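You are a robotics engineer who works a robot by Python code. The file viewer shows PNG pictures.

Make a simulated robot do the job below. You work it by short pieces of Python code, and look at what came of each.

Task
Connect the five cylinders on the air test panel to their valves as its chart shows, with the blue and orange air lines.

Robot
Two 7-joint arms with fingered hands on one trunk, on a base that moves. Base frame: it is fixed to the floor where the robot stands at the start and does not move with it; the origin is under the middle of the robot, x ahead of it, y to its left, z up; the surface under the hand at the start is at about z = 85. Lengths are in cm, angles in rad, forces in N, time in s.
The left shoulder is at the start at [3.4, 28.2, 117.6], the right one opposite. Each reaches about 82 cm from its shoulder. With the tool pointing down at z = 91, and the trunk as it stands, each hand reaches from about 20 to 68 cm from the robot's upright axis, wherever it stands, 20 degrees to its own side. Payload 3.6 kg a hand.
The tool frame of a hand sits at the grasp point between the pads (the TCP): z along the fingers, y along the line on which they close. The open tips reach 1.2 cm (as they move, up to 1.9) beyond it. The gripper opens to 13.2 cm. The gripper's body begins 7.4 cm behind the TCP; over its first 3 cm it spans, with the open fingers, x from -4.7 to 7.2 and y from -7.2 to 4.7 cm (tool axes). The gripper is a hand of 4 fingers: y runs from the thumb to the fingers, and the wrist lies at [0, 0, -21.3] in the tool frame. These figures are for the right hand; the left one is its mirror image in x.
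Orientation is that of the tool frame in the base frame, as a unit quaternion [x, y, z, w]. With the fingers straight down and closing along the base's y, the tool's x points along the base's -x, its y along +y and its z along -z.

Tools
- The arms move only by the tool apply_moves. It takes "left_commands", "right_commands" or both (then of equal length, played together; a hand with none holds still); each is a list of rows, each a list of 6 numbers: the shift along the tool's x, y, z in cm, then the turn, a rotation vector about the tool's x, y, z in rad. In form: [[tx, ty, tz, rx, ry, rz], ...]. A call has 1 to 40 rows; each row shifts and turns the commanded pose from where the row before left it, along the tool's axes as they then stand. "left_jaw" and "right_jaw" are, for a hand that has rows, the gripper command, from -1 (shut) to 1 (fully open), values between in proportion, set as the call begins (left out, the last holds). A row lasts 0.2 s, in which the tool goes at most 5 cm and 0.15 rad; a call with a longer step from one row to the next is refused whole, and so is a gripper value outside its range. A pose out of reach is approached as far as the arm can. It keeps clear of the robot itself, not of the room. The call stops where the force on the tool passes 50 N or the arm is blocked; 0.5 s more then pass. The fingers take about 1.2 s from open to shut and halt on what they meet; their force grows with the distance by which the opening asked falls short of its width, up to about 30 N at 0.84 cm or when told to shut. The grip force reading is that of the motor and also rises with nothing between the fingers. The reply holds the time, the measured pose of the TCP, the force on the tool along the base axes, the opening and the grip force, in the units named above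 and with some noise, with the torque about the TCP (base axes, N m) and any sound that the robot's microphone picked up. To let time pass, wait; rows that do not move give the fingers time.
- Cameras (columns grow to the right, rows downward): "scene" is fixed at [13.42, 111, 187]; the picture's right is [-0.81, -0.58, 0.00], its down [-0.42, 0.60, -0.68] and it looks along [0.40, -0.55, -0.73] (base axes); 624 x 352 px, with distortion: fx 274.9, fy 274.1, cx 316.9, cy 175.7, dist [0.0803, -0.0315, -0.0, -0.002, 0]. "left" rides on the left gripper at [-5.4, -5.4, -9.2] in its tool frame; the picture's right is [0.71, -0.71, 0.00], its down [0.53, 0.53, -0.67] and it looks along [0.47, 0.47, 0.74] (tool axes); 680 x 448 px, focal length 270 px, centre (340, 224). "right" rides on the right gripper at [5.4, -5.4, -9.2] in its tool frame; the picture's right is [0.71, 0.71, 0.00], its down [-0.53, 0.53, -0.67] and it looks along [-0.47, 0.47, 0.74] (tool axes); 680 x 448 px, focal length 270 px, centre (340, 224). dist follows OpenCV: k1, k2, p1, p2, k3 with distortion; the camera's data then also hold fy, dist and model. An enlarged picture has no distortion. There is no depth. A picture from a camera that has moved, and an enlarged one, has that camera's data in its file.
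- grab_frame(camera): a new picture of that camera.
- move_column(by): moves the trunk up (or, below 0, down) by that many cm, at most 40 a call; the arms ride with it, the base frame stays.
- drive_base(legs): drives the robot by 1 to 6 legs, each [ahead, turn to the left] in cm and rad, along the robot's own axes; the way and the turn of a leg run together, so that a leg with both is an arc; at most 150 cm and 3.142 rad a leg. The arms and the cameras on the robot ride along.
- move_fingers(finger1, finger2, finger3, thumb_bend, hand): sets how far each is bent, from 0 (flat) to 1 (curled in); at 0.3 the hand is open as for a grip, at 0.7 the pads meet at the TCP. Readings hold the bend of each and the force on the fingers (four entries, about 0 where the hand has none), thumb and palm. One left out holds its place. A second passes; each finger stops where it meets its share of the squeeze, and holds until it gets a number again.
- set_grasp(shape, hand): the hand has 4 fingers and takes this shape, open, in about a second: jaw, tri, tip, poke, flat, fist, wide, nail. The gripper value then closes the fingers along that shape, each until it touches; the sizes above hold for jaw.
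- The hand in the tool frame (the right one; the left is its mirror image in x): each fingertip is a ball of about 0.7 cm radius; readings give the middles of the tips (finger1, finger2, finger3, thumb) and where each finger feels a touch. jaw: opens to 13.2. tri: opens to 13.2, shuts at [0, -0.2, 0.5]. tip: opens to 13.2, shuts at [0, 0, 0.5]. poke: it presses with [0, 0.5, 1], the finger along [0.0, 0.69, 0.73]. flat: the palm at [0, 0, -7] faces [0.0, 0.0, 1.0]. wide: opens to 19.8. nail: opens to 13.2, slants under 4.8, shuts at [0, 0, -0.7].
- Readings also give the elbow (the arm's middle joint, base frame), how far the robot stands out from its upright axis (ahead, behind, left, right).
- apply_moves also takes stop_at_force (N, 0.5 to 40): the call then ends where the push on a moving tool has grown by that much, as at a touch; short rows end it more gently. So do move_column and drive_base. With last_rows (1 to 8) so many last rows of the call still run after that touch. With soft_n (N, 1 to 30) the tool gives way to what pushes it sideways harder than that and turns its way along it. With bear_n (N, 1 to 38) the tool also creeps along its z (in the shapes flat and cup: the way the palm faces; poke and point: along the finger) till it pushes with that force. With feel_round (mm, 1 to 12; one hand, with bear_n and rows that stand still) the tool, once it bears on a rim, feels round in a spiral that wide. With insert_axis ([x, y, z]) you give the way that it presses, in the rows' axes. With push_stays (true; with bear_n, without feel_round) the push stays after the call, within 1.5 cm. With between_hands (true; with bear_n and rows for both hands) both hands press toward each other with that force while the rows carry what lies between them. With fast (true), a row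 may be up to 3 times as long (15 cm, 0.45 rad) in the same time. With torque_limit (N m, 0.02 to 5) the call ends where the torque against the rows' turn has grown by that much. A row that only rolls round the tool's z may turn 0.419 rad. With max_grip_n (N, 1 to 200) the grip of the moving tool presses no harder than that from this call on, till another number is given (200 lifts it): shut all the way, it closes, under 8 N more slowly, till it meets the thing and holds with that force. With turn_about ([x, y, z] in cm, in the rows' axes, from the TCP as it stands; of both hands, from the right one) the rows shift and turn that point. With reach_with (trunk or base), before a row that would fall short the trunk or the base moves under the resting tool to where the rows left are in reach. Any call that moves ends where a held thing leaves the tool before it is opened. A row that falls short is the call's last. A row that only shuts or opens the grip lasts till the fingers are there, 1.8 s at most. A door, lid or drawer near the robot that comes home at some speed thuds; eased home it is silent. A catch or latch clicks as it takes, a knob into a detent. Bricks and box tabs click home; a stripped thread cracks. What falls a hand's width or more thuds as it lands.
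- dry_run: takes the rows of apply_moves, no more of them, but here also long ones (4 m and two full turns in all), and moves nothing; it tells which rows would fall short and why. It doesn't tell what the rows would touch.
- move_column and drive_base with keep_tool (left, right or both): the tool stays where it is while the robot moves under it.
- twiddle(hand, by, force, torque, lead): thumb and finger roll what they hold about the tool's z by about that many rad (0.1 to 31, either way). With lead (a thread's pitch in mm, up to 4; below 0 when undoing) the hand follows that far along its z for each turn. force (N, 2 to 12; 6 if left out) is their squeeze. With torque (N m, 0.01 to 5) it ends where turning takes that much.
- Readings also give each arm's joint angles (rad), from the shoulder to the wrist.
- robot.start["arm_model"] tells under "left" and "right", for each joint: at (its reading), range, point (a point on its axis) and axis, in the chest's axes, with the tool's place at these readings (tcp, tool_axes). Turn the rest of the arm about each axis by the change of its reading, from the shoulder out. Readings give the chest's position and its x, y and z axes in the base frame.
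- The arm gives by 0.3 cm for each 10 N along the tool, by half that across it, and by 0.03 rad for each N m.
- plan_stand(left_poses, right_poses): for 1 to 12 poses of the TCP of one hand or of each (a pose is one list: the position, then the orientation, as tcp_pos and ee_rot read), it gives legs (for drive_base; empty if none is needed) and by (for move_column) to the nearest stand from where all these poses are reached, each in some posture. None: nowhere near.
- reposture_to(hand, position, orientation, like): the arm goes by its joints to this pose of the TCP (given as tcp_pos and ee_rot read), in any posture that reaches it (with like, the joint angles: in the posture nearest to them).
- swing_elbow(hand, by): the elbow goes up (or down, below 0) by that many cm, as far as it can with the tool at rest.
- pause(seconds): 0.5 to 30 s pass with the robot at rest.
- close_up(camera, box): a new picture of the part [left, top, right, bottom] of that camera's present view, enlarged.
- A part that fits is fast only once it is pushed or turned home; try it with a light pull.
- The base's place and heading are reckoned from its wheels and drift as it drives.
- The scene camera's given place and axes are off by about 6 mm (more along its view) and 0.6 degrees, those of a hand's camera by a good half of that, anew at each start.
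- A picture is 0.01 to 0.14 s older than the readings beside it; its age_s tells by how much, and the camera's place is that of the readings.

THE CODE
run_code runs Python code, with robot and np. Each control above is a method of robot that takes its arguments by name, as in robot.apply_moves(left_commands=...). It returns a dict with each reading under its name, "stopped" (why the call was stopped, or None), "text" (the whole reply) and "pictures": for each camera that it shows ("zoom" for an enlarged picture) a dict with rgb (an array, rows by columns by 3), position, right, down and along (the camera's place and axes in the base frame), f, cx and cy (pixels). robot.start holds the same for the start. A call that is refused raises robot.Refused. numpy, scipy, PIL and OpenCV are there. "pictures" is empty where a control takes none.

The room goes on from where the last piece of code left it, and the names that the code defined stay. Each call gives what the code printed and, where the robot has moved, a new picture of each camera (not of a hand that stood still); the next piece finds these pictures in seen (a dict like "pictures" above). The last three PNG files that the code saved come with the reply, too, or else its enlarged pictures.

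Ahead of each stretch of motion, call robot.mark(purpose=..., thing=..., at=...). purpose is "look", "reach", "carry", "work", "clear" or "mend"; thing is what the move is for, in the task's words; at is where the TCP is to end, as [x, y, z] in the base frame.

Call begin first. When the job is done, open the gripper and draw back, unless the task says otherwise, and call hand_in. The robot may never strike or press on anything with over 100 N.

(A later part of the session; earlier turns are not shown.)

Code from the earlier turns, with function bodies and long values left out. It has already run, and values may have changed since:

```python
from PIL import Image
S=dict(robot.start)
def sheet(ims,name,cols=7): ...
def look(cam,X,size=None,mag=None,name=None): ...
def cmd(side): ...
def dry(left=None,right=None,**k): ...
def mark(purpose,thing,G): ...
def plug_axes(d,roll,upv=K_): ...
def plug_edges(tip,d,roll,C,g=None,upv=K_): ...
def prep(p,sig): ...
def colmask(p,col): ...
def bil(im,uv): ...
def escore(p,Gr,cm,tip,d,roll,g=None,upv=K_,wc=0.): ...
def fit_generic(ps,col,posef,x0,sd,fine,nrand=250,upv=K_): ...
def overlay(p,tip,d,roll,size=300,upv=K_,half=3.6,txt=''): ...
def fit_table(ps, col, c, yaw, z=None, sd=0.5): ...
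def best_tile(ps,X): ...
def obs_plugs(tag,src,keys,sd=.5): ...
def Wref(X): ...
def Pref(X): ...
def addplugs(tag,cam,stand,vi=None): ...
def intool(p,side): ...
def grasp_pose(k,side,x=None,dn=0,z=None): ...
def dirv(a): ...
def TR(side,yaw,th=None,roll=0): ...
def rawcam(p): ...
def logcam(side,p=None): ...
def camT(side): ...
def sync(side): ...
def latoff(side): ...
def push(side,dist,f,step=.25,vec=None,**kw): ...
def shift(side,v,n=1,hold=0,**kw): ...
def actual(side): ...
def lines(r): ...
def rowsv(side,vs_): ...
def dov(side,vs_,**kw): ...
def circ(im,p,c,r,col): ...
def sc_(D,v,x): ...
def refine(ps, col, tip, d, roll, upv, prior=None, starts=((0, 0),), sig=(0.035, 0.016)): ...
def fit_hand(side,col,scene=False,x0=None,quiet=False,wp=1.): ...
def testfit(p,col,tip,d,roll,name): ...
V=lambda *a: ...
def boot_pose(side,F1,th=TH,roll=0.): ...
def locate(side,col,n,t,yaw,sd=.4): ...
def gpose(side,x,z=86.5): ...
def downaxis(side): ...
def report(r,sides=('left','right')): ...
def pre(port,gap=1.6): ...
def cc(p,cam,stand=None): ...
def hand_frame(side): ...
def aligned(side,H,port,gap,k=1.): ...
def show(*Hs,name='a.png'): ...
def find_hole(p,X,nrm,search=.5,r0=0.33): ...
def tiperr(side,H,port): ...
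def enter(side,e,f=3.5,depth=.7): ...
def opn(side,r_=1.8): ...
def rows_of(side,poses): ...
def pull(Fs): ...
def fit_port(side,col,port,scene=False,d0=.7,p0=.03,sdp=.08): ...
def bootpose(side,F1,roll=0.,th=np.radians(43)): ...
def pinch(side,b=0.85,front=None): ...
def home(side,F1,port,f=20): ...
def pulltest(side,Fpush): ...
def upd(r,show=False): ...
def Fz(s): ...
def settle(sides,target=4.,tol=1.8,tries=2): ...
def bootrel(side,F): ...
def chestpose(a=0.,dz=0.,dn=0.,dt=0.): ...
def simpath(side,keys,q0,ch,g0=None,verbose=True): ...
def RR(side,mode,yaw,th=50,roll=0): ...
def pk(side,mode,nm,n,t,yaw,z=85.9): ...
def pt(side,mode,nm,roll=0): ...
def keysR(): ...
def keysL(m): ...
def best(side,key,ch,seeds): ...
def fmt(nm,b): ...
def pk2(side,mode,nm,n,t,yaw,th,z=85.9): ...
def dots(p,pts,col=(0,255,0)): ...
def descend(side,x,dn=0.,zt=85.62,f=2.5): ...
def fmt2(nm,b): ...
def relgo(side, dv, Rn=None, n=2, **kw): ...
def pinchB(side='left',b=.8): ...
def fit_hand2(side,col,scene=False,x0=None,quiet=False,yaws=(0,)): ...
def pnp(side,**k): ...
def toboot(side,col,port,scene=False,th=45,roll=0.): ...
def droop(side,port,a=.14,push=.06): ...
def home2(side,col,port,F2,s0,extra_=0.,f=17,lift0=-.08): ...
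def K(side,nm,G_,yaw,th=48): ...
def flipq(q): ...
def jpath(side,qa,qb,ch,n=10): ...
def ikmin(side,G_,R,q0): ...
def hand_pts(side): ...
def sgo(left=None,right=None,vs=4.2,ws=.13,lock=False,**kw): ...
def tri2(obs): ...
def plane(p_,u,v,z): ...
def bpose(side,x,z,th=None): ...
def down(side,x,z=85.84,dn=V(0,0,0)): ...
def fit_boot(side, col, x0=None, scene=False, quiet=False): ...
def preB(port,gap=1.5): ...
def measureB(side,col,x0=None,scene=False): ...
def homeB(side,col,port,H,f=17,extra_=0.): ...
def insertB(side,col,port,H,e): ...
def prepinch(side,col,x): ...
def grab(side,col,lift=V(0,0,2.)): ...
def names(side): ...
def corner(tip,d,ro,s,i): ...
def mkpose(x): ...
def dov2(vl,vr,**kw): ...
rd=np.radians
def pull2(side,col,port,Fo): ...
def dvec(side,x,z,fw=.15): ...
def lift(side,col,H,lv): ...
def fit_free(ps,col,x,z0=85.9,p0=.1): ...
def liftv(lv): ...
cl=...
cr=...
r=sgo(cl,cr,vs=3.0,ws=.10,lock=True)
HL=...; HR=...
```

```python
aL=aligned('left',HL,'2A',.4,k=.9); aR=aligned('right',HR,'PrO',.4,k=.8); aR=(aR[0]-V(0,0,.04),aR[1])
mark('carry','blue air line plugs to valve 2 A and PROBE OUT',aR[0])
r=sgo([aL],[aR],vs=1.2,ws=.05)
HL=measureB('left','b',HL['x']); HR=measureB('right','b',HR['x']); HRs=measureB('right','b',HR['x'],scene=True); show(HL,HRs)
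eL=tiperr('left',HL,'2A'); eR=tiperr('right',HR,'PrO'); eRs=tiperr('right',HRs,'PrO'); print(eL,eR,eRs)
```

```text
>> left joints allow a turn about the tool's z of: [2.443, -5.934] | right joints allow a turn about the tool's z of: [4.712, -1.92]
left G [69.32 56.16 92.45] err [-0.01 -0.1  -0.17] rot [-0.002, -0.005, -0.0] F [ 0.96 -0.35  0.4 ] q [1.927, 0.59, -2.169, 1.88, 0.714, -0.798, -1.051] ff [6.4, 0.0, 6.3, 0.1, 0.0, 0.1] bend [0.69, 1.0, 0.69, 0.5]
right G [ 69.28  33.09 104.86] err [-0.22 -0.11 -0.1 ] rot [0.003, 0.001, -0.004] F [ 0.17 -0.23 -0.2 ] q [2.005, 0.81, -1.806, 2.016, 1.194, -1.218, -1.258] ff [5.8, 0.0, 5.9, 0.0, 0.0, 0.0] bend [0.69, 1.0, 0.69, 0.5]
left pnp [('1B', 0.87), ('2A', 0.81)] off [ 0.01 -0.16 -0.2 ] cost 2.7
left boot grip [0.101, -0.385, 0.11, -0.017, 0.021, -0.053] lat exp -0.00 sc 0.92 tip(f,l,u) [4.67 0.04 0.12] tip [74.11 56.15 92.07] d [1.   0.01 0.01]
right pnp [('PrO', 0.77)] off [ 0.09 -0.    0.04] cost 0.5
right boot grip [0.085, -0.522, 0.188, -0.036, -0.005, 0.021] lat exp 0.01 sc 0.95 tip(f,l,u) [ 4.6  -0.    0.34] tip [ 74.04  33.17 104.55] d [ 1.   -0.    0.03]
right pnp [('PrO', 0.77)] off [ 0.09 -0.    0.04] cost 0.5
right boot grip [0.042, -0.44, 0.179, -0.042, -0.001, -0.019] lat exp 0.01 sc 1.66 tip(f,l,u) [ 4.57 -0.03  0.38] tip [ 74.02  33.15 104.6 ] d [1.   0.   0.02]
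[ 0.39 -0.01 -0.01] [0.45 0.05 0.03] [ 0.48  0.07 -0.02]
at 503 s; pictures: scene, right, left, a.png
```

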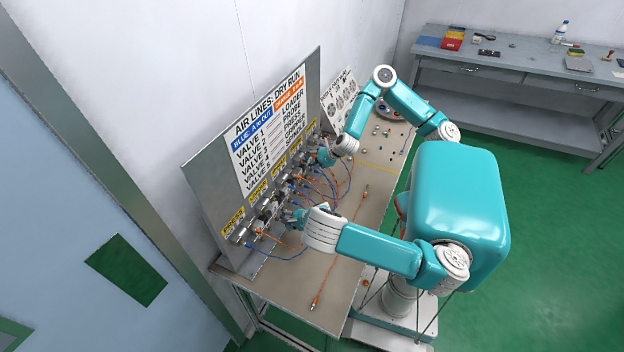

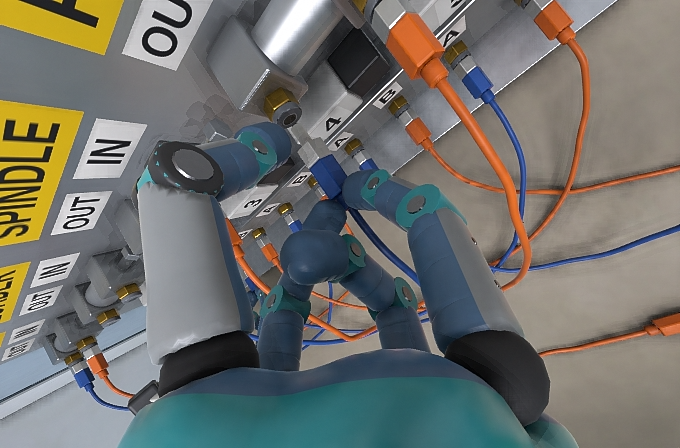

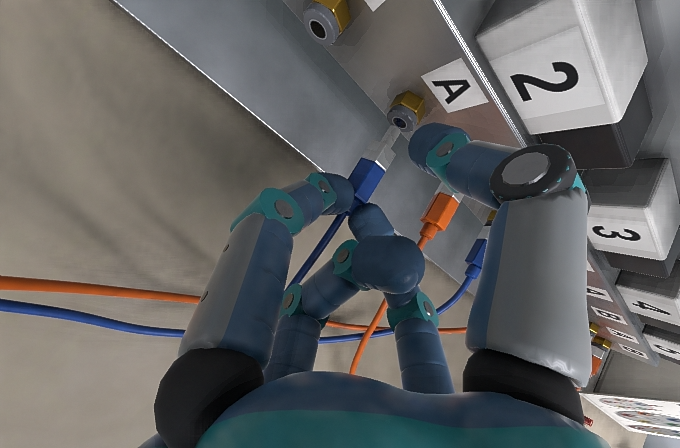

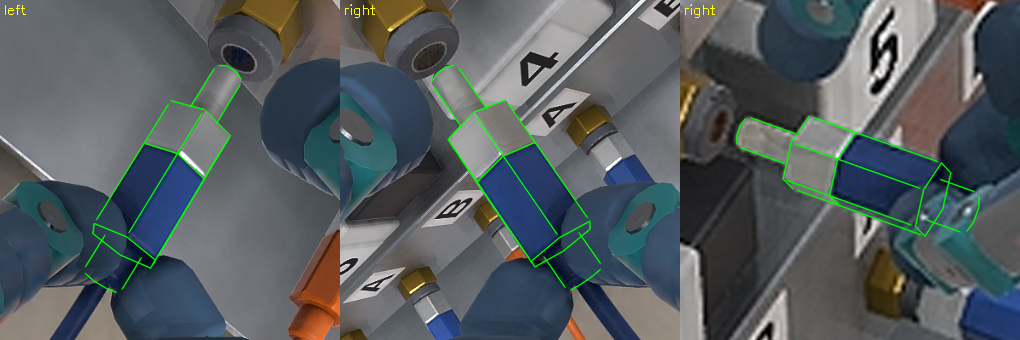

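```python
H2R=insertB('right','b','PrO',HR,V(.47,.06,-.01)); ims=[H2R]; okR=False
if H2R['dep']>.2:
    r,FoR,F3=homeB('right','b','PrO',H2R,f=19,extra_=.05); ims.append(F3); okR='snap' in r['text']
if okR:
    H2L=insertB('left','b','2A',HL,eL); ims.append(H2L)
    if H2L['dep']>.2:
        r,FoL,F3=homeB('left','b','2A',H2L,f=20,extra_=.1); ims.append(F3)
show(*ims)
```

```text
right moved [0.87 0.13 0.  ] F [-0.73 -0.8  -0.6 ] ff [6.3, 0.0, 5.8, 0.0, 0.0, 0.1] | stopped in row 6 (right hand): the force on the tool changed by as much as was asked; the commanded pose now lies on the row's line, as far along as t
  depth by travel 0.40 [[0.69, -0.15, 1.22], [-0.76, -0.04, 1.22]]
right pnp: no holes
right boot grip [0.062, -0.534, 0.184, -0.031, -0.012, 0.034] lat exp 0.02 sc 0.90 tip(f,l,u) [ 4.58 -0.02  0.31] tip [ 74.8   33.28 104.5 ] d [ 1.   -0.01  0.03]
tip rel. port [ 0.31  0.06 -0.08]
right moved [1.22 0.01 0.22] F [-10.75  -0.2    0.9 ] ff [11.0, 0.0, 9.8, 0.0, 0.0, 0.1] | heard: snap
   [[0.59, -0.13, 1.12], [-0.65, -0.02, 1.07]] [[0.78, 0.01, 0.62], [-0.78, 0.04, 0.68]]
right pnp: no holes
PrO depth 1.25 pitch 0.023 yaw -0.040 roll -0.04 off [-0.03  0.02] sc 0.82 boot [-3.24  0.15 -0.09]
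left moved [ 0.85 -0.23 -0.1 ] F [-2.18  0.94 -0.3 ] ff [6.8, 0.0, 6.6, 0.0, 0.0, 0.0] | 
  depth by travel 0.47 [[-0.58, -0.03, 1.05], [0.58, -0.21, 1.13]]
left pnp [('1B', 0.86)] off [ 0.02 -0.01  0.01] cost 0.0
left boot grip [0.083, -0.355, 0.097, -0.018, 0.017, -0.042] lat exp -0.01 sc 0.84 tip(f,l,u) [4.66 0.04 0.09] tip [74.76 56.1  92.07] d [ 1.    0.01 -0.  ]
tip rel. port [ 0.26 -0.04  0.01]
left moved [1.21 0.08 0.05] F [-18.    2.    0.7] ff [14.6, 0.0, 12.5, 0.0, 0.0, 0.0] | heard: snap
   [[-0.62, -0.12, 1.03], [0.61, -0.03, 1.07]] [[-0.79, -0.02, 0.43], [0.87, -0.01, 0.62]]
left pnp [('1B', 0.82)] off [ 0.05 -0.08  0.03] cost 0.5
2A depth 1.27 pitch 0.004 yaw 0.013 roll 0.09 off [-0.02  0.  ] sc 0.77 boot [-3.23 -0.08 -0.01]
at 510 s; pictures: scene, right, left, a.png
```

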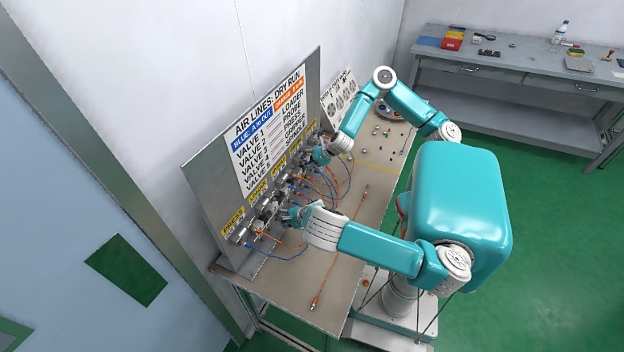

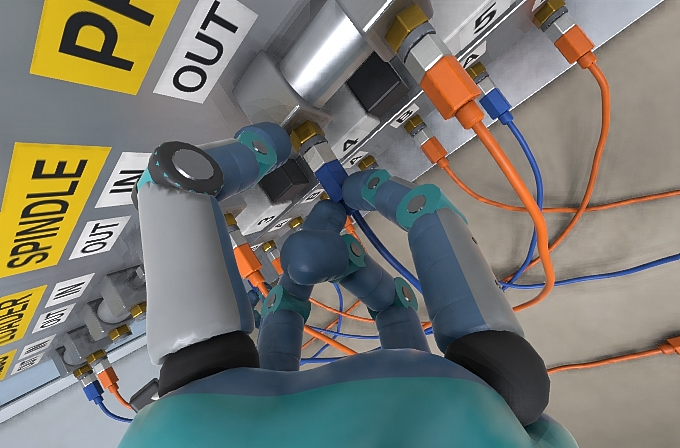

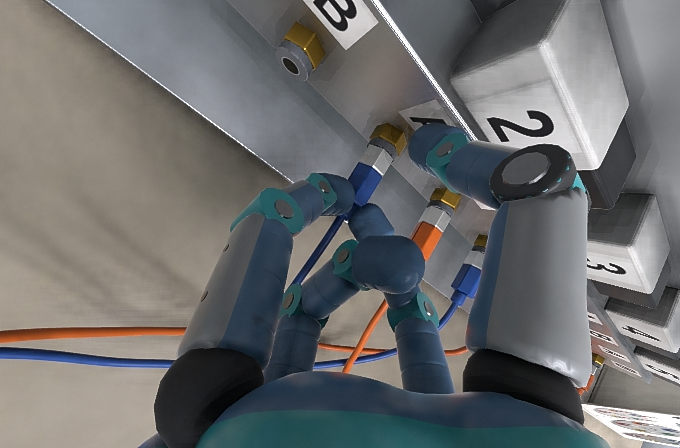

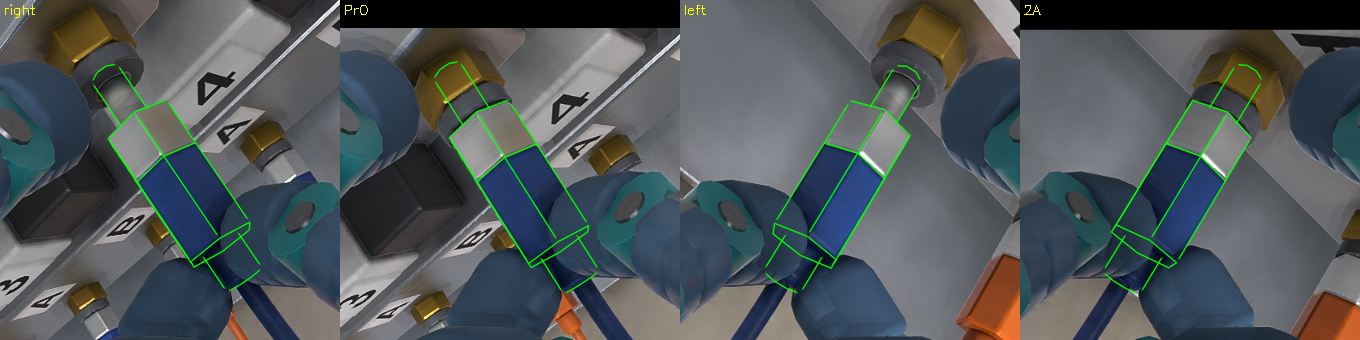

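```python
fp,F4=pull2('right','b','PrO',FoR); ims=[F4]
if F4['depth']>1.1:
    mark('clear','blue air line of valve 2, right plug',cmd('right')[0]); opn('right',1.45)
fp,F4=pull2('left','b','2A',FoL); ims.append(F4)
if F4['depth']>1.1:
    mark('clear','blue air line of valve 2, left plug',cmd('left')[0]); opn('left',1.45)
report(S); show(*ims)
sync('left'); sync('right')
gl,Rl=cmd('left'); gr,Rr=cmd('right'); TP=rd(52)
GL,RL=bpose('left',xL8,86.9,TP); GR,RR_=bpose('right',xR8,86.9,TP)
wl=[(gl+V(-2.2,.3,3.2),Rl),(V(60,60,98),TR('left',.45,rd(45))),(V(52,70,97),TR('left',1.2,rd(48))),(V(48,74.5,91.5),TR('left',1.53,rd(51))),(GL,RL)]
wr=[(gr+V(-2.2,0,3.2),Rr),(V(62,30,108),TR('right',-.55,rd(43))),(V(52,25.5,101),TR('right',-1.25,rd(48))),(V(47.8,25,92),TR('right',-1.55,rd(51))),(GR,RR_)]
cl=[(V(48.5,74,94),TR('left',1.5,rd(51))),(V(52,73,100),TR('left',1.25,rd(49))),(V(56.5,69,103),TR('left',.7,rd(47))),(V(62.5,62.5,98),TR('left',.2,rd(46))),(preB('1B'),TR('left',0,rd(45)))]
cr=[(V(48.5,26,94),TR('right',-1.55,rd(51))),(V(52,27,101),TR('right',-1.35,rd(49))),(V(57,30,107),TR('right',-.9,rd(46))),(V(61,34,109),TR('right',-.5,rd(44))),(V(63,37,109),TR('right',-.25,rd(43)))]
ch=chestpose()
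simpath('left',[('w',)+w for w in wl]+[('c',)+w for w in cl],S['left_joint angles'],ch); simpath('right',[('w',)+w for w in wr]+[('c',)+w for w in cr]+[('LoI',preB('LoI')+V(2.7,0,0),TR('right',0,rd(38)))],S['right_joint angles'],ch)
dry(wl+cl,wr+cr,vs=4.8,ws=.145,lock=True);
```

```text
right moved [-0.72 -0.23 -0.04] F [-0.32  0.34  1.37] ff [5.8, 0.1, 6.5, 0.0, 0.0, 0.1] | stopped in row 5 (right hand): the held thing left the tool; the commanded pose is now the measured one
right pnp: no holes
PrO depth 1.32 pitch 0.166 yaw -0.050 roll -0.05 off [-0.16  0.12] sc 0.95 boot [-3.11  0.07 -0.62]
left moved [-1.05  0.1   0.  ] F [-0.6   0.74  2.1 ] ff [0.1, 0.0, 0.0, 0.0, 0.0, 0.1] | stopped in row 5 (left hand): the held thing left the tool; the commanded pose is now the measured one
left pnp [('1B', 0.86)] off [-0.07 -0.1  -0.03] cost 0.8
2A depth 1.21 pitch 0.078 yaw 0.019 roll 0.10 off [-0.04  0.11] sc 0.94 boot [-3.27 -0.12 -0.24]
left [70.36 56.21 92.34] F [-0.1   0.07  1.13] [0.1, 0.0, 0.1, 0.0, 0.1, 0.0] [[-1.48, -0.04, 0.41], [-0.02, -1.59, -3.92], [1.57, -0.05, 0.53], [0.0, -3.99, 0.52]] None
right [ 71.14  33.31 104.96] F [-0.1  -0.19 -0.09] [0.0, 0.0, 0.0, 0.0, 0.0, 0.0] [[1.5, -0.03, 0.55], [-0.03, -1.69, -3.84], [-1.45, 0.07, 0.53], [-0.01, -3.95, 0.46]] None
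  w     err 0.0 worst 0.0 mg 0.55 j4 [1.47, 0.79, -1.5, 1.96, 0.74, -1.21, -1.59] elb [ 44.  83. 119.]
  w     err 0.0 worst 0.0 mg 0.30 j4 [1.72, 0.74, -1.71, 2.21, 0.88, -1.59, -0.91] elb [ 45.  80. 126.]
  w     err 0.0 worst 0.0 mg 0.30 j6 [1.88, 0.71, -1.96, 2.22, 1.33, -1.71, -0.24] elb [ 45.  78. 130.]
  w     err 0.0 worst 0.0 mg 0.27 j6 [1.72, 0.7, -2.05, 2.13, 1.39, -1.74, 0.0] elb [ 45.  79. 125.]
  w     err 0.0 worst 0.0 mg 0.26 j6 [1.59, 0.65, -2.06, 2.03, 1.31, -1.75, 0.04] elb [ 46.  79. 120.]
  c     err 0.0 worst 0.0 mg 0.26 j6 [1.79, 0.71, -2.04, 2.16, 1.42, -1.75, -0.03] elb [ 45.  79. 127.]
  c     err 0.0 worst 0.0 mg 0.25 j6 [1.9, 0.84, -1.94, 2.25, 1.34, -1.76, -0.31] elb [ 43.  81. 131.]
  c     err 0.0 worst 0.0 mg 0.14 j4 [1.81, 0.98, -1.72, 2.37, 1.03, -1.7, -0.81] elb [ 40.  85. 130.]
  c     err 0.0 worst 0.0 mg 0.26 j4 [1.47, 0.94, -1.51, 2.25, 0.66, -1.46, -1.33] elb [ 41.  87. 121.]
  c     err 0.0 worst 0.0 mg 0.53 j4 [1.28, 0.88, -1.45, 1.98, 0.56, -1.16, -1.64] elb [ 41.  87. 115.]
  w     err 0.0 worst 0.0 mg 0.50 j4 [1.81, 0.85, -1.47, 2.01, 1.17, -1.47, -1.4] elb [ 54.   5. 130.]
  w     err 0.0 worst 0.0 mg 0.33 j6 [2.07, 0.69, -1.7, 2.08, 1.46, -1.68, -0.71] elb [ 52.  11. 135.]
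  w     err 0.0 worst 0.0 mg 0.26 j6 [2.04, 0.45, -1.84, 2.04, 1.87, -1.75, 0.06] elb [ 53.  18. 133.]
  w     err 0.0 worst 0.0 mg 0.26 j6 [1.77, 0.31, -1.9, 1.9, 1.9, -1.75, 0.37] elb [ 55.  20. 123.]
  w     err 0.0 worst 0.0 mg 0.25 j6 [1.63, 0.25, -1.93, 1.8, 1.81, -1.75, 0.38] elb [ 56.  21. 118.]
  c     err 0.0 worst 0.0 mg 0.24 j6 [1.82, 0.31, -1.87, 1.87, 1.94, -1.77, 0.33] elb [ 55.  21. 125.]
  c     err 0.0 worst 0.0 mg 0.21 j6 [2.01, 0.4, -1.83, 1.93, 1.94, -1.8, 0.09] elb [ 53.  20. 132.]
  c     err 0.0 worst 0.0 mg 0.25 j6 [2.15, 0.5, -1.76, 1.99, 1.73, -1.76, -0.34] elb [ 51.  17. 136.]
  c     err 0.0 worst 0.0 mg 0.33 j6 [2.12, 0.58, -1.67, 2.01, 1.49, -1.68, -0.72] elb [ 52.  15. 136.]
  c     err 0.0 worst 0.0 mg 0.40 j6 [2.05, 0.61, -1.61, 2.0, 1.34, -1.6, -0.95] elb [ 53.  14. 135.]
  LoI   err 0.0 worst 0.0 mg 0.49 j2 [1.81, 0.09, -1.39, 1.08, 1.11, -1.46, -1.59] elb [ 52.  27. 124.]
35 rows; every row is in reach
left fingertips at the last pose, as now bent (base frame): [[58.1, 72.9, 92.1], [56.4, 71.1, 96.4], [58.5, 69.9, 92.1], [61.1, 71.8, 95.0]]
right fingertips at the last pose, as now bent (base frame): [[56.2, 44.9, 108.9], [54.6, 46.6, 113.3], [56.5, 47.9, 108.9], [59.2, 46.1, 111.7]]
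at 515 s; pictures: scene, right, left, a.png
```

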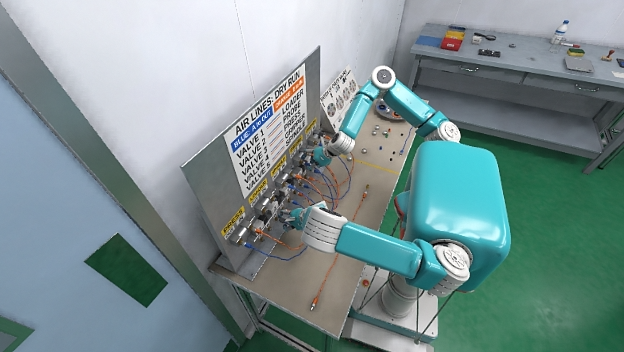

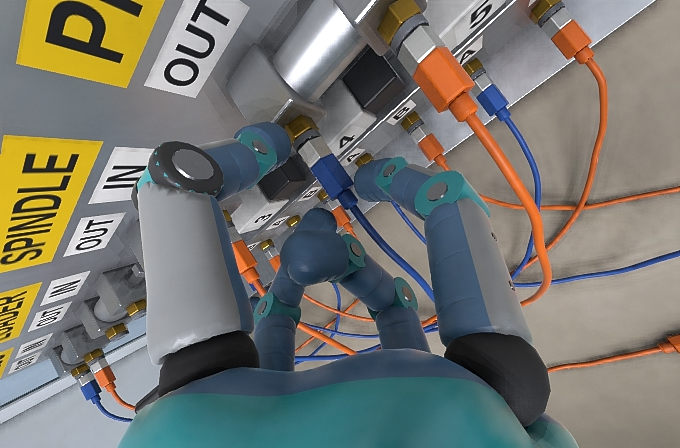

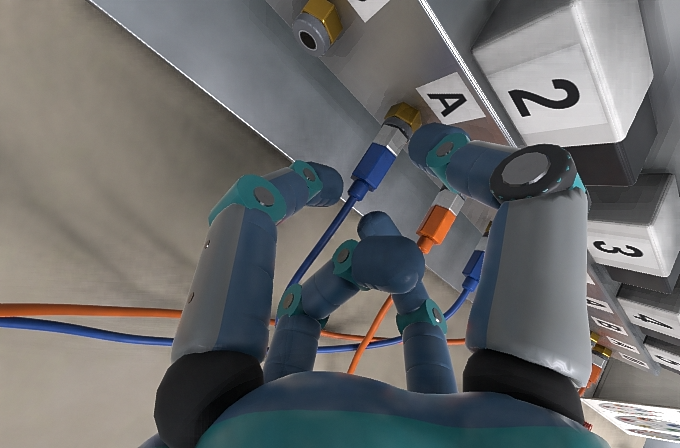

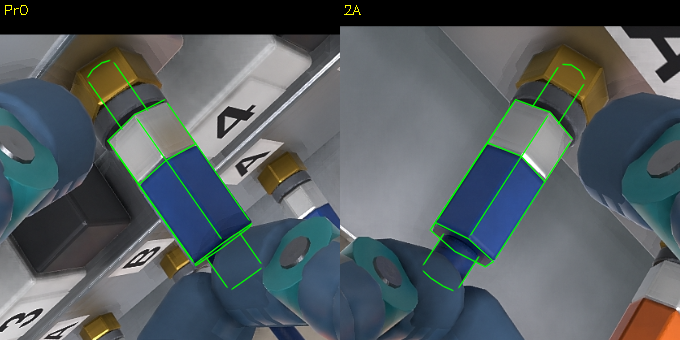

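```python
mark('reach','orange air line for valve 1, both plugs',GL-V(0,0,1.0))
r=sgo(wl,wr,vs=4.0,ws=.13,lock=True)
if r:
    report(r)
    xL,sc,i1=locate('left','o',*xL8,sd=.3); xR,sc,i2=locate('right','o',*xR8,sd=.3); sheet([i1,i2],'a.png')
    z=look('scene',V(64,40,94),mag=3.2); Image.fromarray(z['rgb']).resize((1248,704)).save('c.png')
```

```text
>> left joints allow a turn about the tool's z of: [2.967, -2.967] | right joints allow a turn about the tool's z of: [1.396, -3.316]
left G [47.64 74.99 86.7 ] err [-0.08 -0.02 -0.2 ] rot [-0.003, -0.004, 0.001] F [ 0.55  0.32 -0.2 ] q [1.744, 0.553, -2.234, 2.04, 1.408, -1.559, 0.091] ff [0.0, 0.0, 0.0, 0.1, 0.1, 0.0] bend [0.65, 1.0, 0.65, 0.5]
right G [47.4  24.91 86.75] err [-0.23  0.04 -0.15] rot [0.0, 0.0, 0.001] F [-0.07 -0.49 -1.  ] q [1.778, 0.182, -2.061, 1.803, 1.925, -1.587, 0.342] ff [0.0, 0.0, 0.0, 0.1, 0.1, 0.1] bend [0.65, 1.0, 0.65, 0.5]
left [47.66 74.94 86.77] F [ 0.55  0.32 -0.2 ] [0.0, 0.0, 0.0, 0.1, 0.1, 0.0] [[-1.48, -0.04, 0.41], [-0.02, -1.59, -3.92], [1.57, -0.05, 0.53], [0.05, -4.03, 0.65]] None
right [47.43 24.88 86.96] F [-0.07 -0.49 -1.  ] [0.0, 0.0, 0.0, 0.1, 0.1, 0.1] [[1.5, -0.03, 0.55], [-0.03, -1.69, -3.84], [-1.45, 0.07, 0.53], [-0.01, -3.95, 0.46]] None
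left plug [47.81 77.42  1.57] sc 0.85
right plug [47.67 22.59 -1.57] sc 1.09
at 520 s; pictures: scene, right, left, a.png, c.png
```

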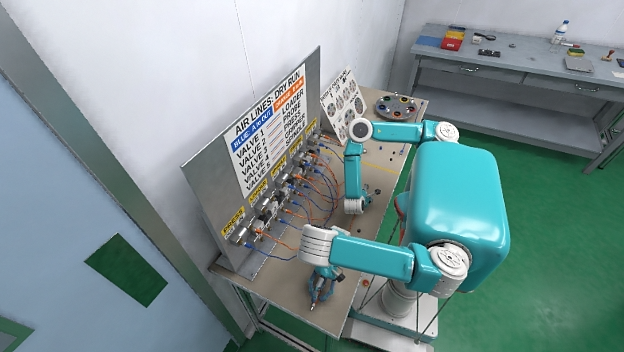

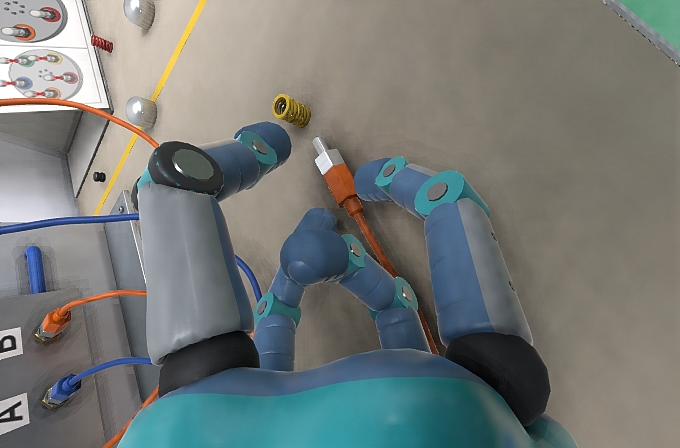

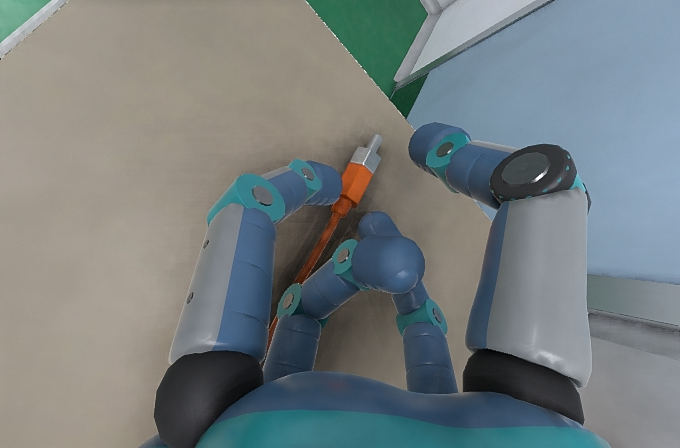

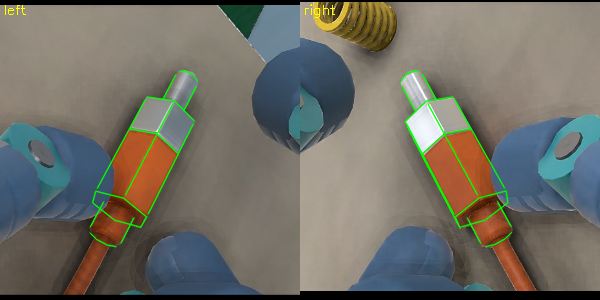

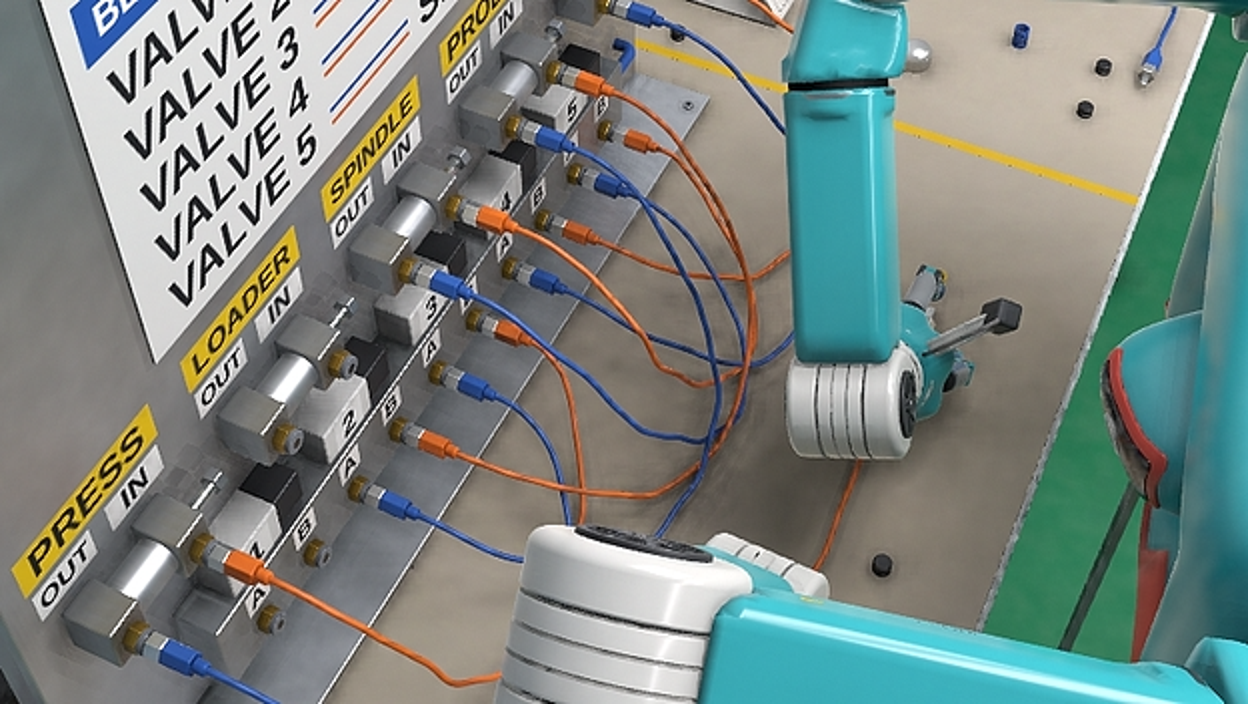

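```python
r=dov2(dvec('left',xL,85.93,.08),dvec('right',xR,85.9,.2))
xL,i1=prepinch('left','o',xL); xR,i2=prepinch('right','o',xR); sheet([i1,i2],'a.png')
```

```text
left moved [ 0.01  0.11 -0.72] F [0.21 0.42 0.27] ff [0.0, 0.0, 0.1, 0.1, 0.0, 0.0]
right moved [ 0.37 -0.26 -1.09] F [-0.35 -0.2   0.47] ff [0.8, 0.0, 0.0, 0.0, 0.0, 0.0]

left plug [47.72 77.38  1.56] sc 0.83 boot-G: fwd -0.00 left -0.02 z 86.05 [0.0, 0.0, 0.1, 0.1, 0.0, 0.0]
right plug [47.74 22.56 -1.56] sc 1.07 boot-G: fwd -0.27 left -0.07 z 85.87 [0.8, 0.0, 0.0, 0.0, 0.0, 0.0]
at 521 s; pictures: scene, right, left, a.png
```

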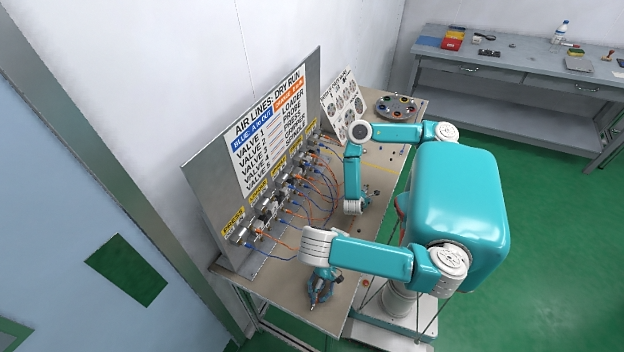

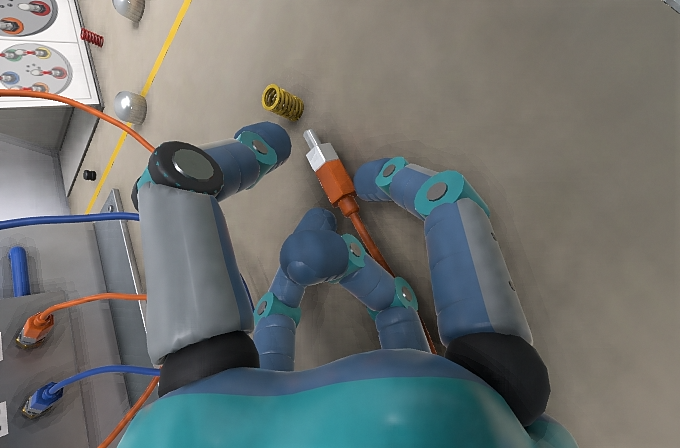

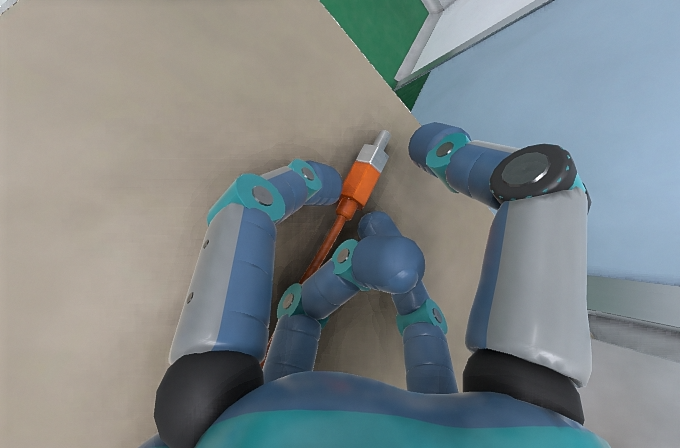

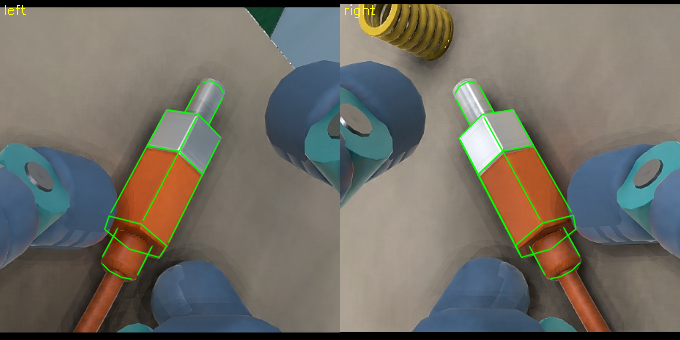

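```python
r=dov2([V(0,.07,-.13),V(0,0,0)],[V(-.04,0,.04),V(0,0,0)]); print(actual('left')[0],actual('right')[0])
if max(r['left_finger forces'][:3]+r['right_finger forces'][:3])<.6:
    mark('carry','orange air line for valve 1, both plugs',cmd('left')[0]+V(0,-.5,2))
    PL=pinch('left',.735); PR=pinch('right',.735)
    HL=fit_boot('left','o'); HR=fit_boot('right','o'); show(HL,HR)
```

```text
left moved [-0.02  0.02 -0.05] F [-0.58 -1.83  3.5 ] ff [3.4, 0.0, 0.1, 0.1, 0.1, 0.0]
right moved [-0.02  0.08 -0.08] F [-0.14  0.43 -0.7 ] ff [0.0, 0.0, 0.0, 0.1, 0.0, 0.0]

[47.65 75.07 86.  ] [47.78 24.7  85.79]
at 522 s; pictures: scene
```

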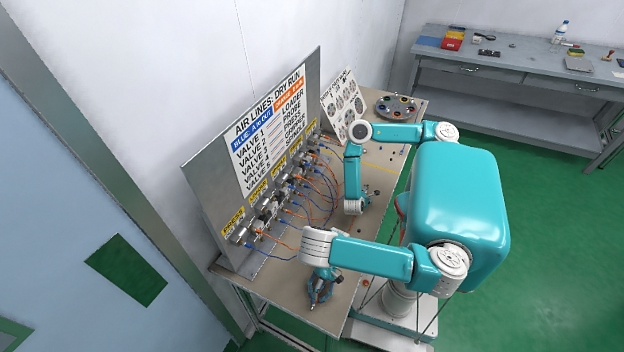

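```python
r,F,mv=dov('left',[V(0,0,.1),V(0,0,0)])
if max(r['left_finger forces'][:3])<.7:
    mark('carry','orange air line for valve 1, both plugs',cmd('left')[0]+V(0,-.5,2))
    PL=pinch('left',.735); PR=pinch('right',.735)
    HL=fit_boot('left','o'); HR=fit_boot('right','o'); show(HL,HR)
```

```text
left moved [ 0.07  0.12 -0.04] F [ 0.35 -0.36  0.6 ] ff [0.0, 0.0, 0.0, 0.0, 0.0, 0.0] | 
left pinch tips [[-0.87, -0.02, 0.63], [0.82, 0.06, 0.53]] ff [7.2, 0.0, 6.2, 0.0, 0.1, 0.0] touch [[-0.67, -0.17, 0.96], [0.55, -0.15, 1.12]] F [-1.3  -1.93  2.7 ] 
right pinch tips [[0.87, 0.0, 0.55], [-0.83, 0.03, 0.57]] ff [7.3, 0.0, 6.6, 0.0, 0.1, 0.1] touch [[0.75, -0.14, 1.16], [-0.63, -0.2, 1.18]] F [0.19 3.92 2.4 ] 
left boot grip [0.113, -0.352, -0.029, -0.066, 0.011, 0.095] lat exp 0.04 sc 0.84 tip(f,l,u) [ 4.71  0.15 -0.49] tip [47.77 80.05 85.81] d [-0.    1.    0.04]
right boot grip [-0.184, -0.298, -0.052, 0.003, -0.002, -0.018] lat exp -0.04 sc 0.95 tip(f,l,u) [ 4.41 -0.03 -0.54] tip [47.81 20.28 85.68] d [-0.   -1.    0.02]
at 526 s; pictures: scene, a.png
```

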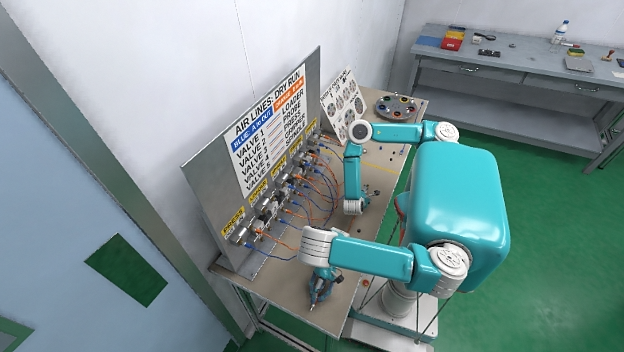

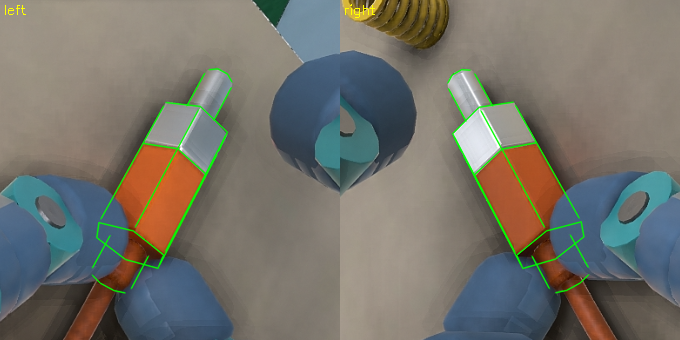

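```python
r=dov2([V(0,-.15,.15),V(0,-.15,.4),V(.1,-.2,.7),V(.1,-.2,.75)],[V(0,.15,.15),V(0,.15,.4),V(0,.2,.7),V(0,.2,.75)])
report(r)
HL=fit_boot('left','o',x0=[0,-.3,0,0,0]); HR=fit_boot('right','o',x0=[0,-.3,0,0,0]); show(HL,HR)
```

```text
left moved [ 0.31 -0.61  1.78] F [ 0.05 -0.31 -0.8 ] ff [5.6, 0.0, 5.3, 0.0, 0.0, 0.0]
right moved [0.06 0.62 1.95] F [-0.29  0.75 -0.3 ] ff [5.0, 0.1, 5.0, 0.0, 0.0, 0.1]

left [48.   74.65 87.8 ] F [ 0.05 -0.31 -0.8 ] [5.6, 0.0, 5.3, 0.0, 0.0, 0.0] [[-0.87, -0.02, 0.63], [-0.02, -1.59, -3.92], [0.82, 0.06, 0.53], [-0.02, -3.96, 0.54]] [[-0.65, -0.07, 1.01], None, [0.64, -0.18, 1.05], None]
right [47.87 25.4  87.87] F [-0.29  0.75 -0.3 ] [5.0, 0.1, 5.0, 0.0, 0.0, 0.1] [[0.85, 0.07, 0.55], [-0.03, -1.69, -3.84], [-0.83, 0.03, 0.57], [-0.01, -3.95, 0.46]] [[0.64, -0.15, 1.09], None, [-0.69, -0.05, 1.08], None]
left boot grip [0.184, -0.552, -0.024, -0.055, 0.006, 0.014] lat exp 0.02 sc 0.71 tip(f,l,u) [ 4.78  0.04 -0.66] tip [48.08 79.43 87.64] d [0.   1.   0.05]
right boot grip [-0.08, -0.346, -0.069, -0.007, -0.002, 0.042] lat exp 0.01 sc 0.90 tip(f,l,u) [ 4.51  0.03 -0.66] tip [47.87 20.87 87.56] d [-0. -1.  0.]
at 527 s; pictures: scene, right, left, a.png
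```

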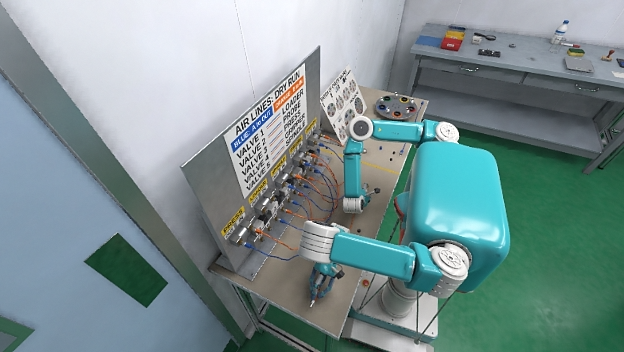

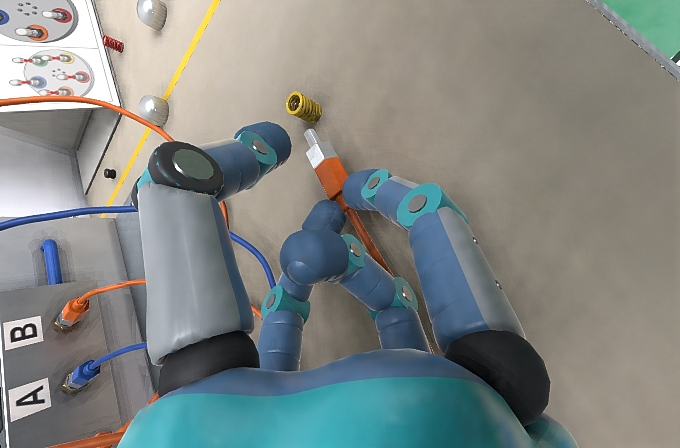

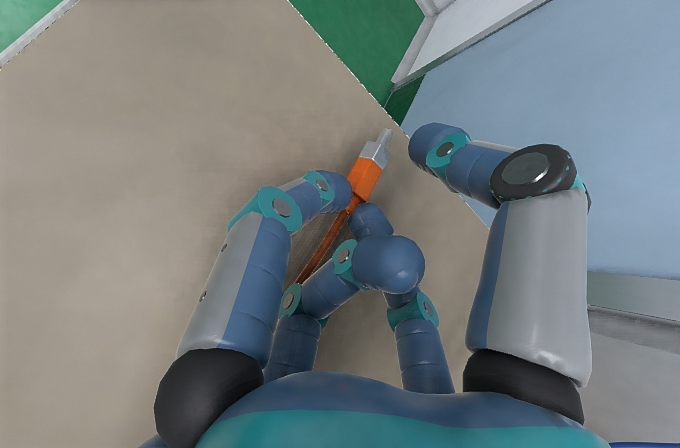

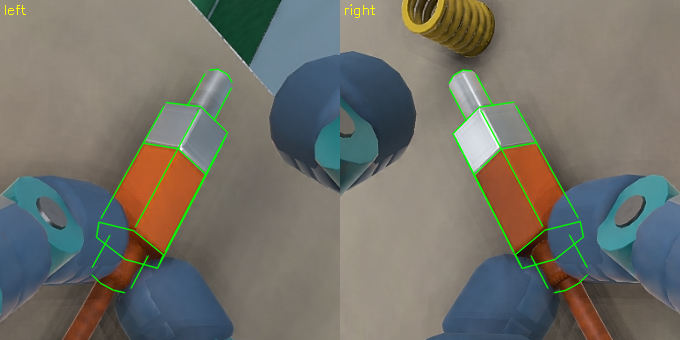

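```python
PL=pinch('left',.78); PR=pinch('right',.78); sync('left'); sync('right')
HL=fit_boot('left','o',x0=[0,-.3,0,0,0],scene=True); HR=fit_boot('right','o',x0=[0,-.3,0,0,0]); show(HL,HR)
```

```text
left pinch tips [[-0.96, -0.04, 0.44], [0.82, 0.06, 0.53]] ff [7.1, 0.1, 6.9, 0.0, 0.0, 0.0] touch [[-0.75, -0.18, 1.04], [0.56, -0.13, 1.14]] F [ 0.3  -0.04  0.4 ] 
right pinch tips [[0.83, -0.01, 0.51], [-0.73, -0.06, 0.4]] ff [6.8, 0.0, 6.8, 0.1, 0.0, 0.0] touch [[0.62, -0.18, 1.12], [-0.69, -0.3, 1.07]] F [ 0.28 -0.14 -0.1 ] 
left boot grip [0.038, -0.209, -0.042, 0.083, -0.01, 0.062] lat exp 0.07 sc 1.14 tip(f,l,u) [ 4.63  0.02 -0.4 ] tip [48.04 79.28 87.76] d [0.02 1.   0.03]
right boot grip [-0.114, -0.281, -0.069, -0.004, -0.021, 0.024] lat exp -0.01 sc 0.88 tip(f,l,u) [ 4.47 -0.07 -0.6 ] tip [47.81 20.91 87.56] d [-0.02 -1.   -0.  ]
at 529 s; pictures: scene, a.png
```

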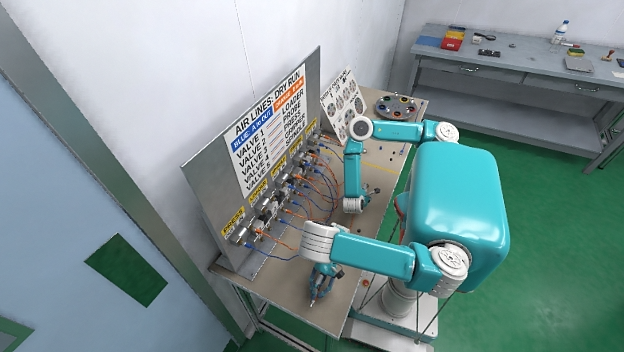

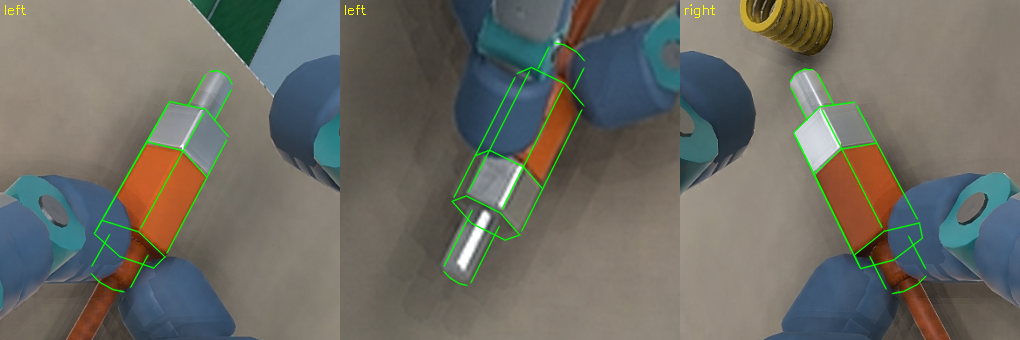

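```python
cl=[(V(48.6,73.5,94),TR('left',1.52,rd(52))),(V(51.5,71,100),TR('left',1.25,rd(50))),(V(56,65,102.5),TR('left',.7,rd(48))),(V(62,60.3,97.5),TR('left',.17,rd(47))),(preB('1B'),TR('left',0,rd(47)))]
cr=[(V(48.5,26.5,94),TR('right',-1.55,rd(52))),(V(51.5,27,101),TR('right',-1.33,rd(50))),(V(56.5,29.5,107),TR('right',-.85,rd(48))),(V(60.5,35,109),TR('right',-.4,rd(47))),(V(63,41,109),TR('right',-.15,rd(46)))]
mark('carry','orange air line to valve 1 B and LOADER IN',preB('1B'))
r=sgo(cl,cr,vs=3.0,ws=.10,lock=True)
if r:
    report(r)
    if not r['stopped']:
        HL=measureB('left','o',HL['x']); show(HL)
    z=look('scene',V(62,52,92),mag=3); Image.fromarray(z['rgb']).save('c.png')
```

```text
>> left joints allow a turn about the tool's z of: [2.443, -5.934] | right joints allow a turn about the tool's z of: [4.189, -2.094]
left G [68.49 61.49 92.13] err [-0.01  0.11 -0.08] rot [-0.002, -0.001, 0.007] F [ 0.05 -0.31  0.  ] q [1.869, 0.728, -2.206, 1.984, 0.475, -0.864, -0.955] ff [7.0, 0.1, 6.6, 0.1, 0.1, 0.0] bend [0.69, 1.0, 0.69, 0.5]
right G [ 62.9   40.93 109.03] err [-0.1  -0.07  0.03] rot [-0.003, -0.001, -0.007] F [ 0.86 -0.33 -0.1 ] q [2.183, 0.494, -1.731, 1.943, 1.349, -1.463, -0.939] ff [6.7, 0.0, 6.8, 0.1, 0.0, 0.0] bend [0.69, 1.0, 0.69, 0.5]
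left [68.65 61.44 92.23] F [ 0.05 -0.31  0.  ] [7.0, 0.1, 6.6, 0.1, 0.1, 0.0] [[-0.96, -0.04, 0.44], [-0.02, -1.59, -3.92], [0.82, 0.06, 0.53], [-0.02, -3.96, 0.54]] [[-0.73, -0.17, 1.11], None, [0.77, -0.27, 1.1], None]
right [ 63.01  40.89 108.93] F [ 0.86 -0.33 -0.1 ] [6.7, 0.0, 6.8, 0.1, 0.0, 0.0] [[0.83, -0.01, 0.51], [-0.03, -1.69, -3.84], [-0.73, -0.06, 0.4], [-0.01, -3.95, 0.46]] [[0.64, -0.19, 1.21], None, [-0.68, -0.2, 1.29], None]
left pnp [('1A', 0.87), ('1B', 0.87)] off [-0.16 -0.1   0.02] cost 1.7
left boot grip [0.075, -0.255, 0.006, -0.031, 0.008, -0.023] lat exp 0.02 sc 0.90 tip(f,l,u) [ 4.67  0.01 -0.23] tip [73.16 61.36 91.94] d [ 1.    0.01 -0.01]
at 533 s; pictures: scene, right, left, a.png, c.png
```

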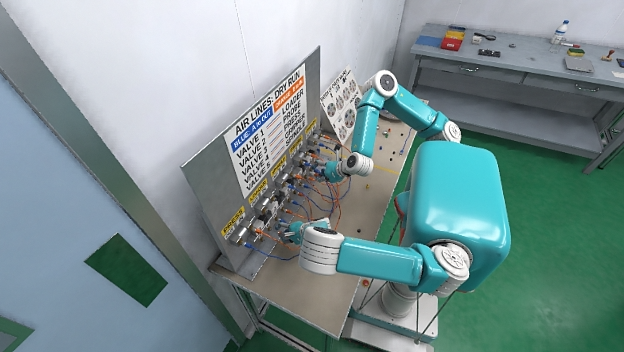

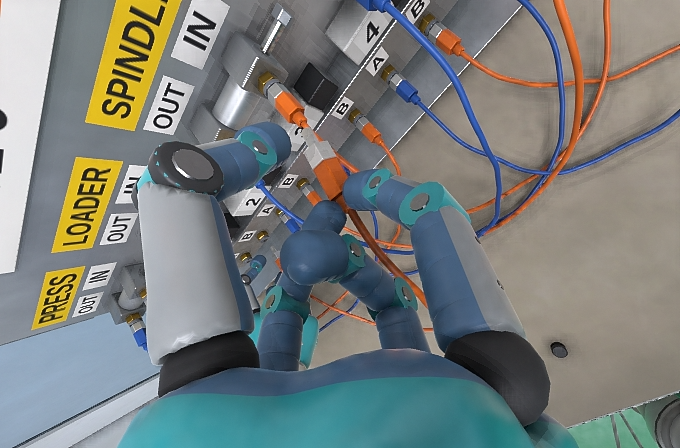

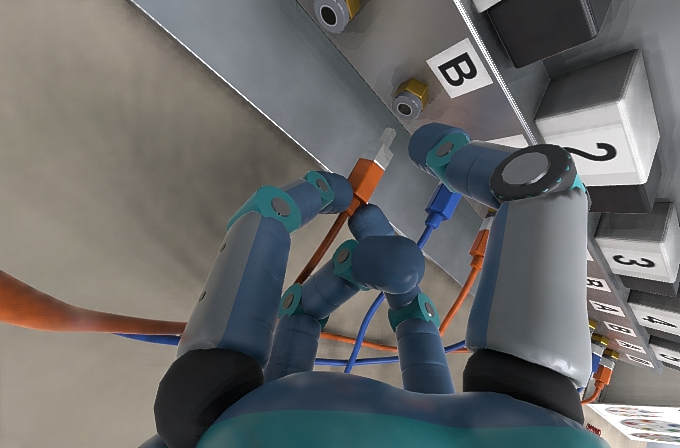

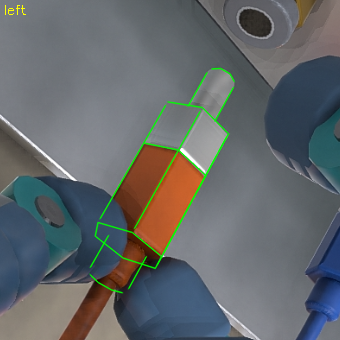

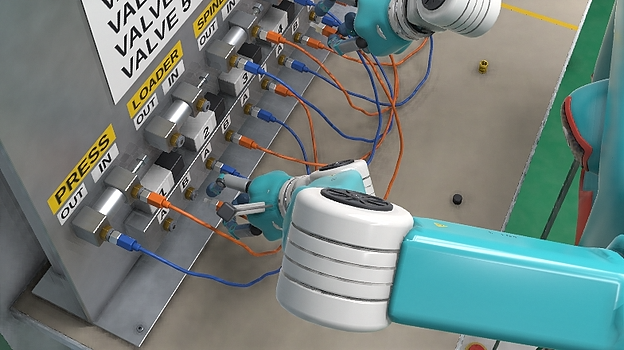

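```python
aL=aligned('left',HL,'1B',.4,k=1.)
r=sgo([aL],None,vs=1.2,ws=.05)
HL=measureB('left','o',HL['x']); eL=tiperr('left',HL,'1B'); print(eL); show(HL)
```

```text
>> left joints allow a turn about the tool's z of: [2.443, -6.109]
left G [69.4  61.39 92.17] err [-0.19 -0.12 -0.12] rot [-0.001, -0.005, -0.003] F [ 0.88 -0.23 -0.6 ] q [1.859, 0.728, -2.204, 1.96, 0.45, -0.845, -0.96] ff [6.9, 0.0, 6.6, 0.0, 0.0, 0.1] bend [0.69, 1.0, 0.69, 0.5]
left pnp [('1A', 0.86), ('1B', 0.86)] off [-0.05  0.01  0.08] cost 0.7
left boot grip [0.067, -0.244, 0.006, -0.031, 0.007, -0.019] lat exp 0.03 sc 0.91 tip(f,l,u) [ 4.67  0.02 -0.22] tip [74.01 61.32 92.03] d [ 1. -0.  0.]
[0.49 0.07 0.03]
at 534 s; pictures: scene, left, a.png
```

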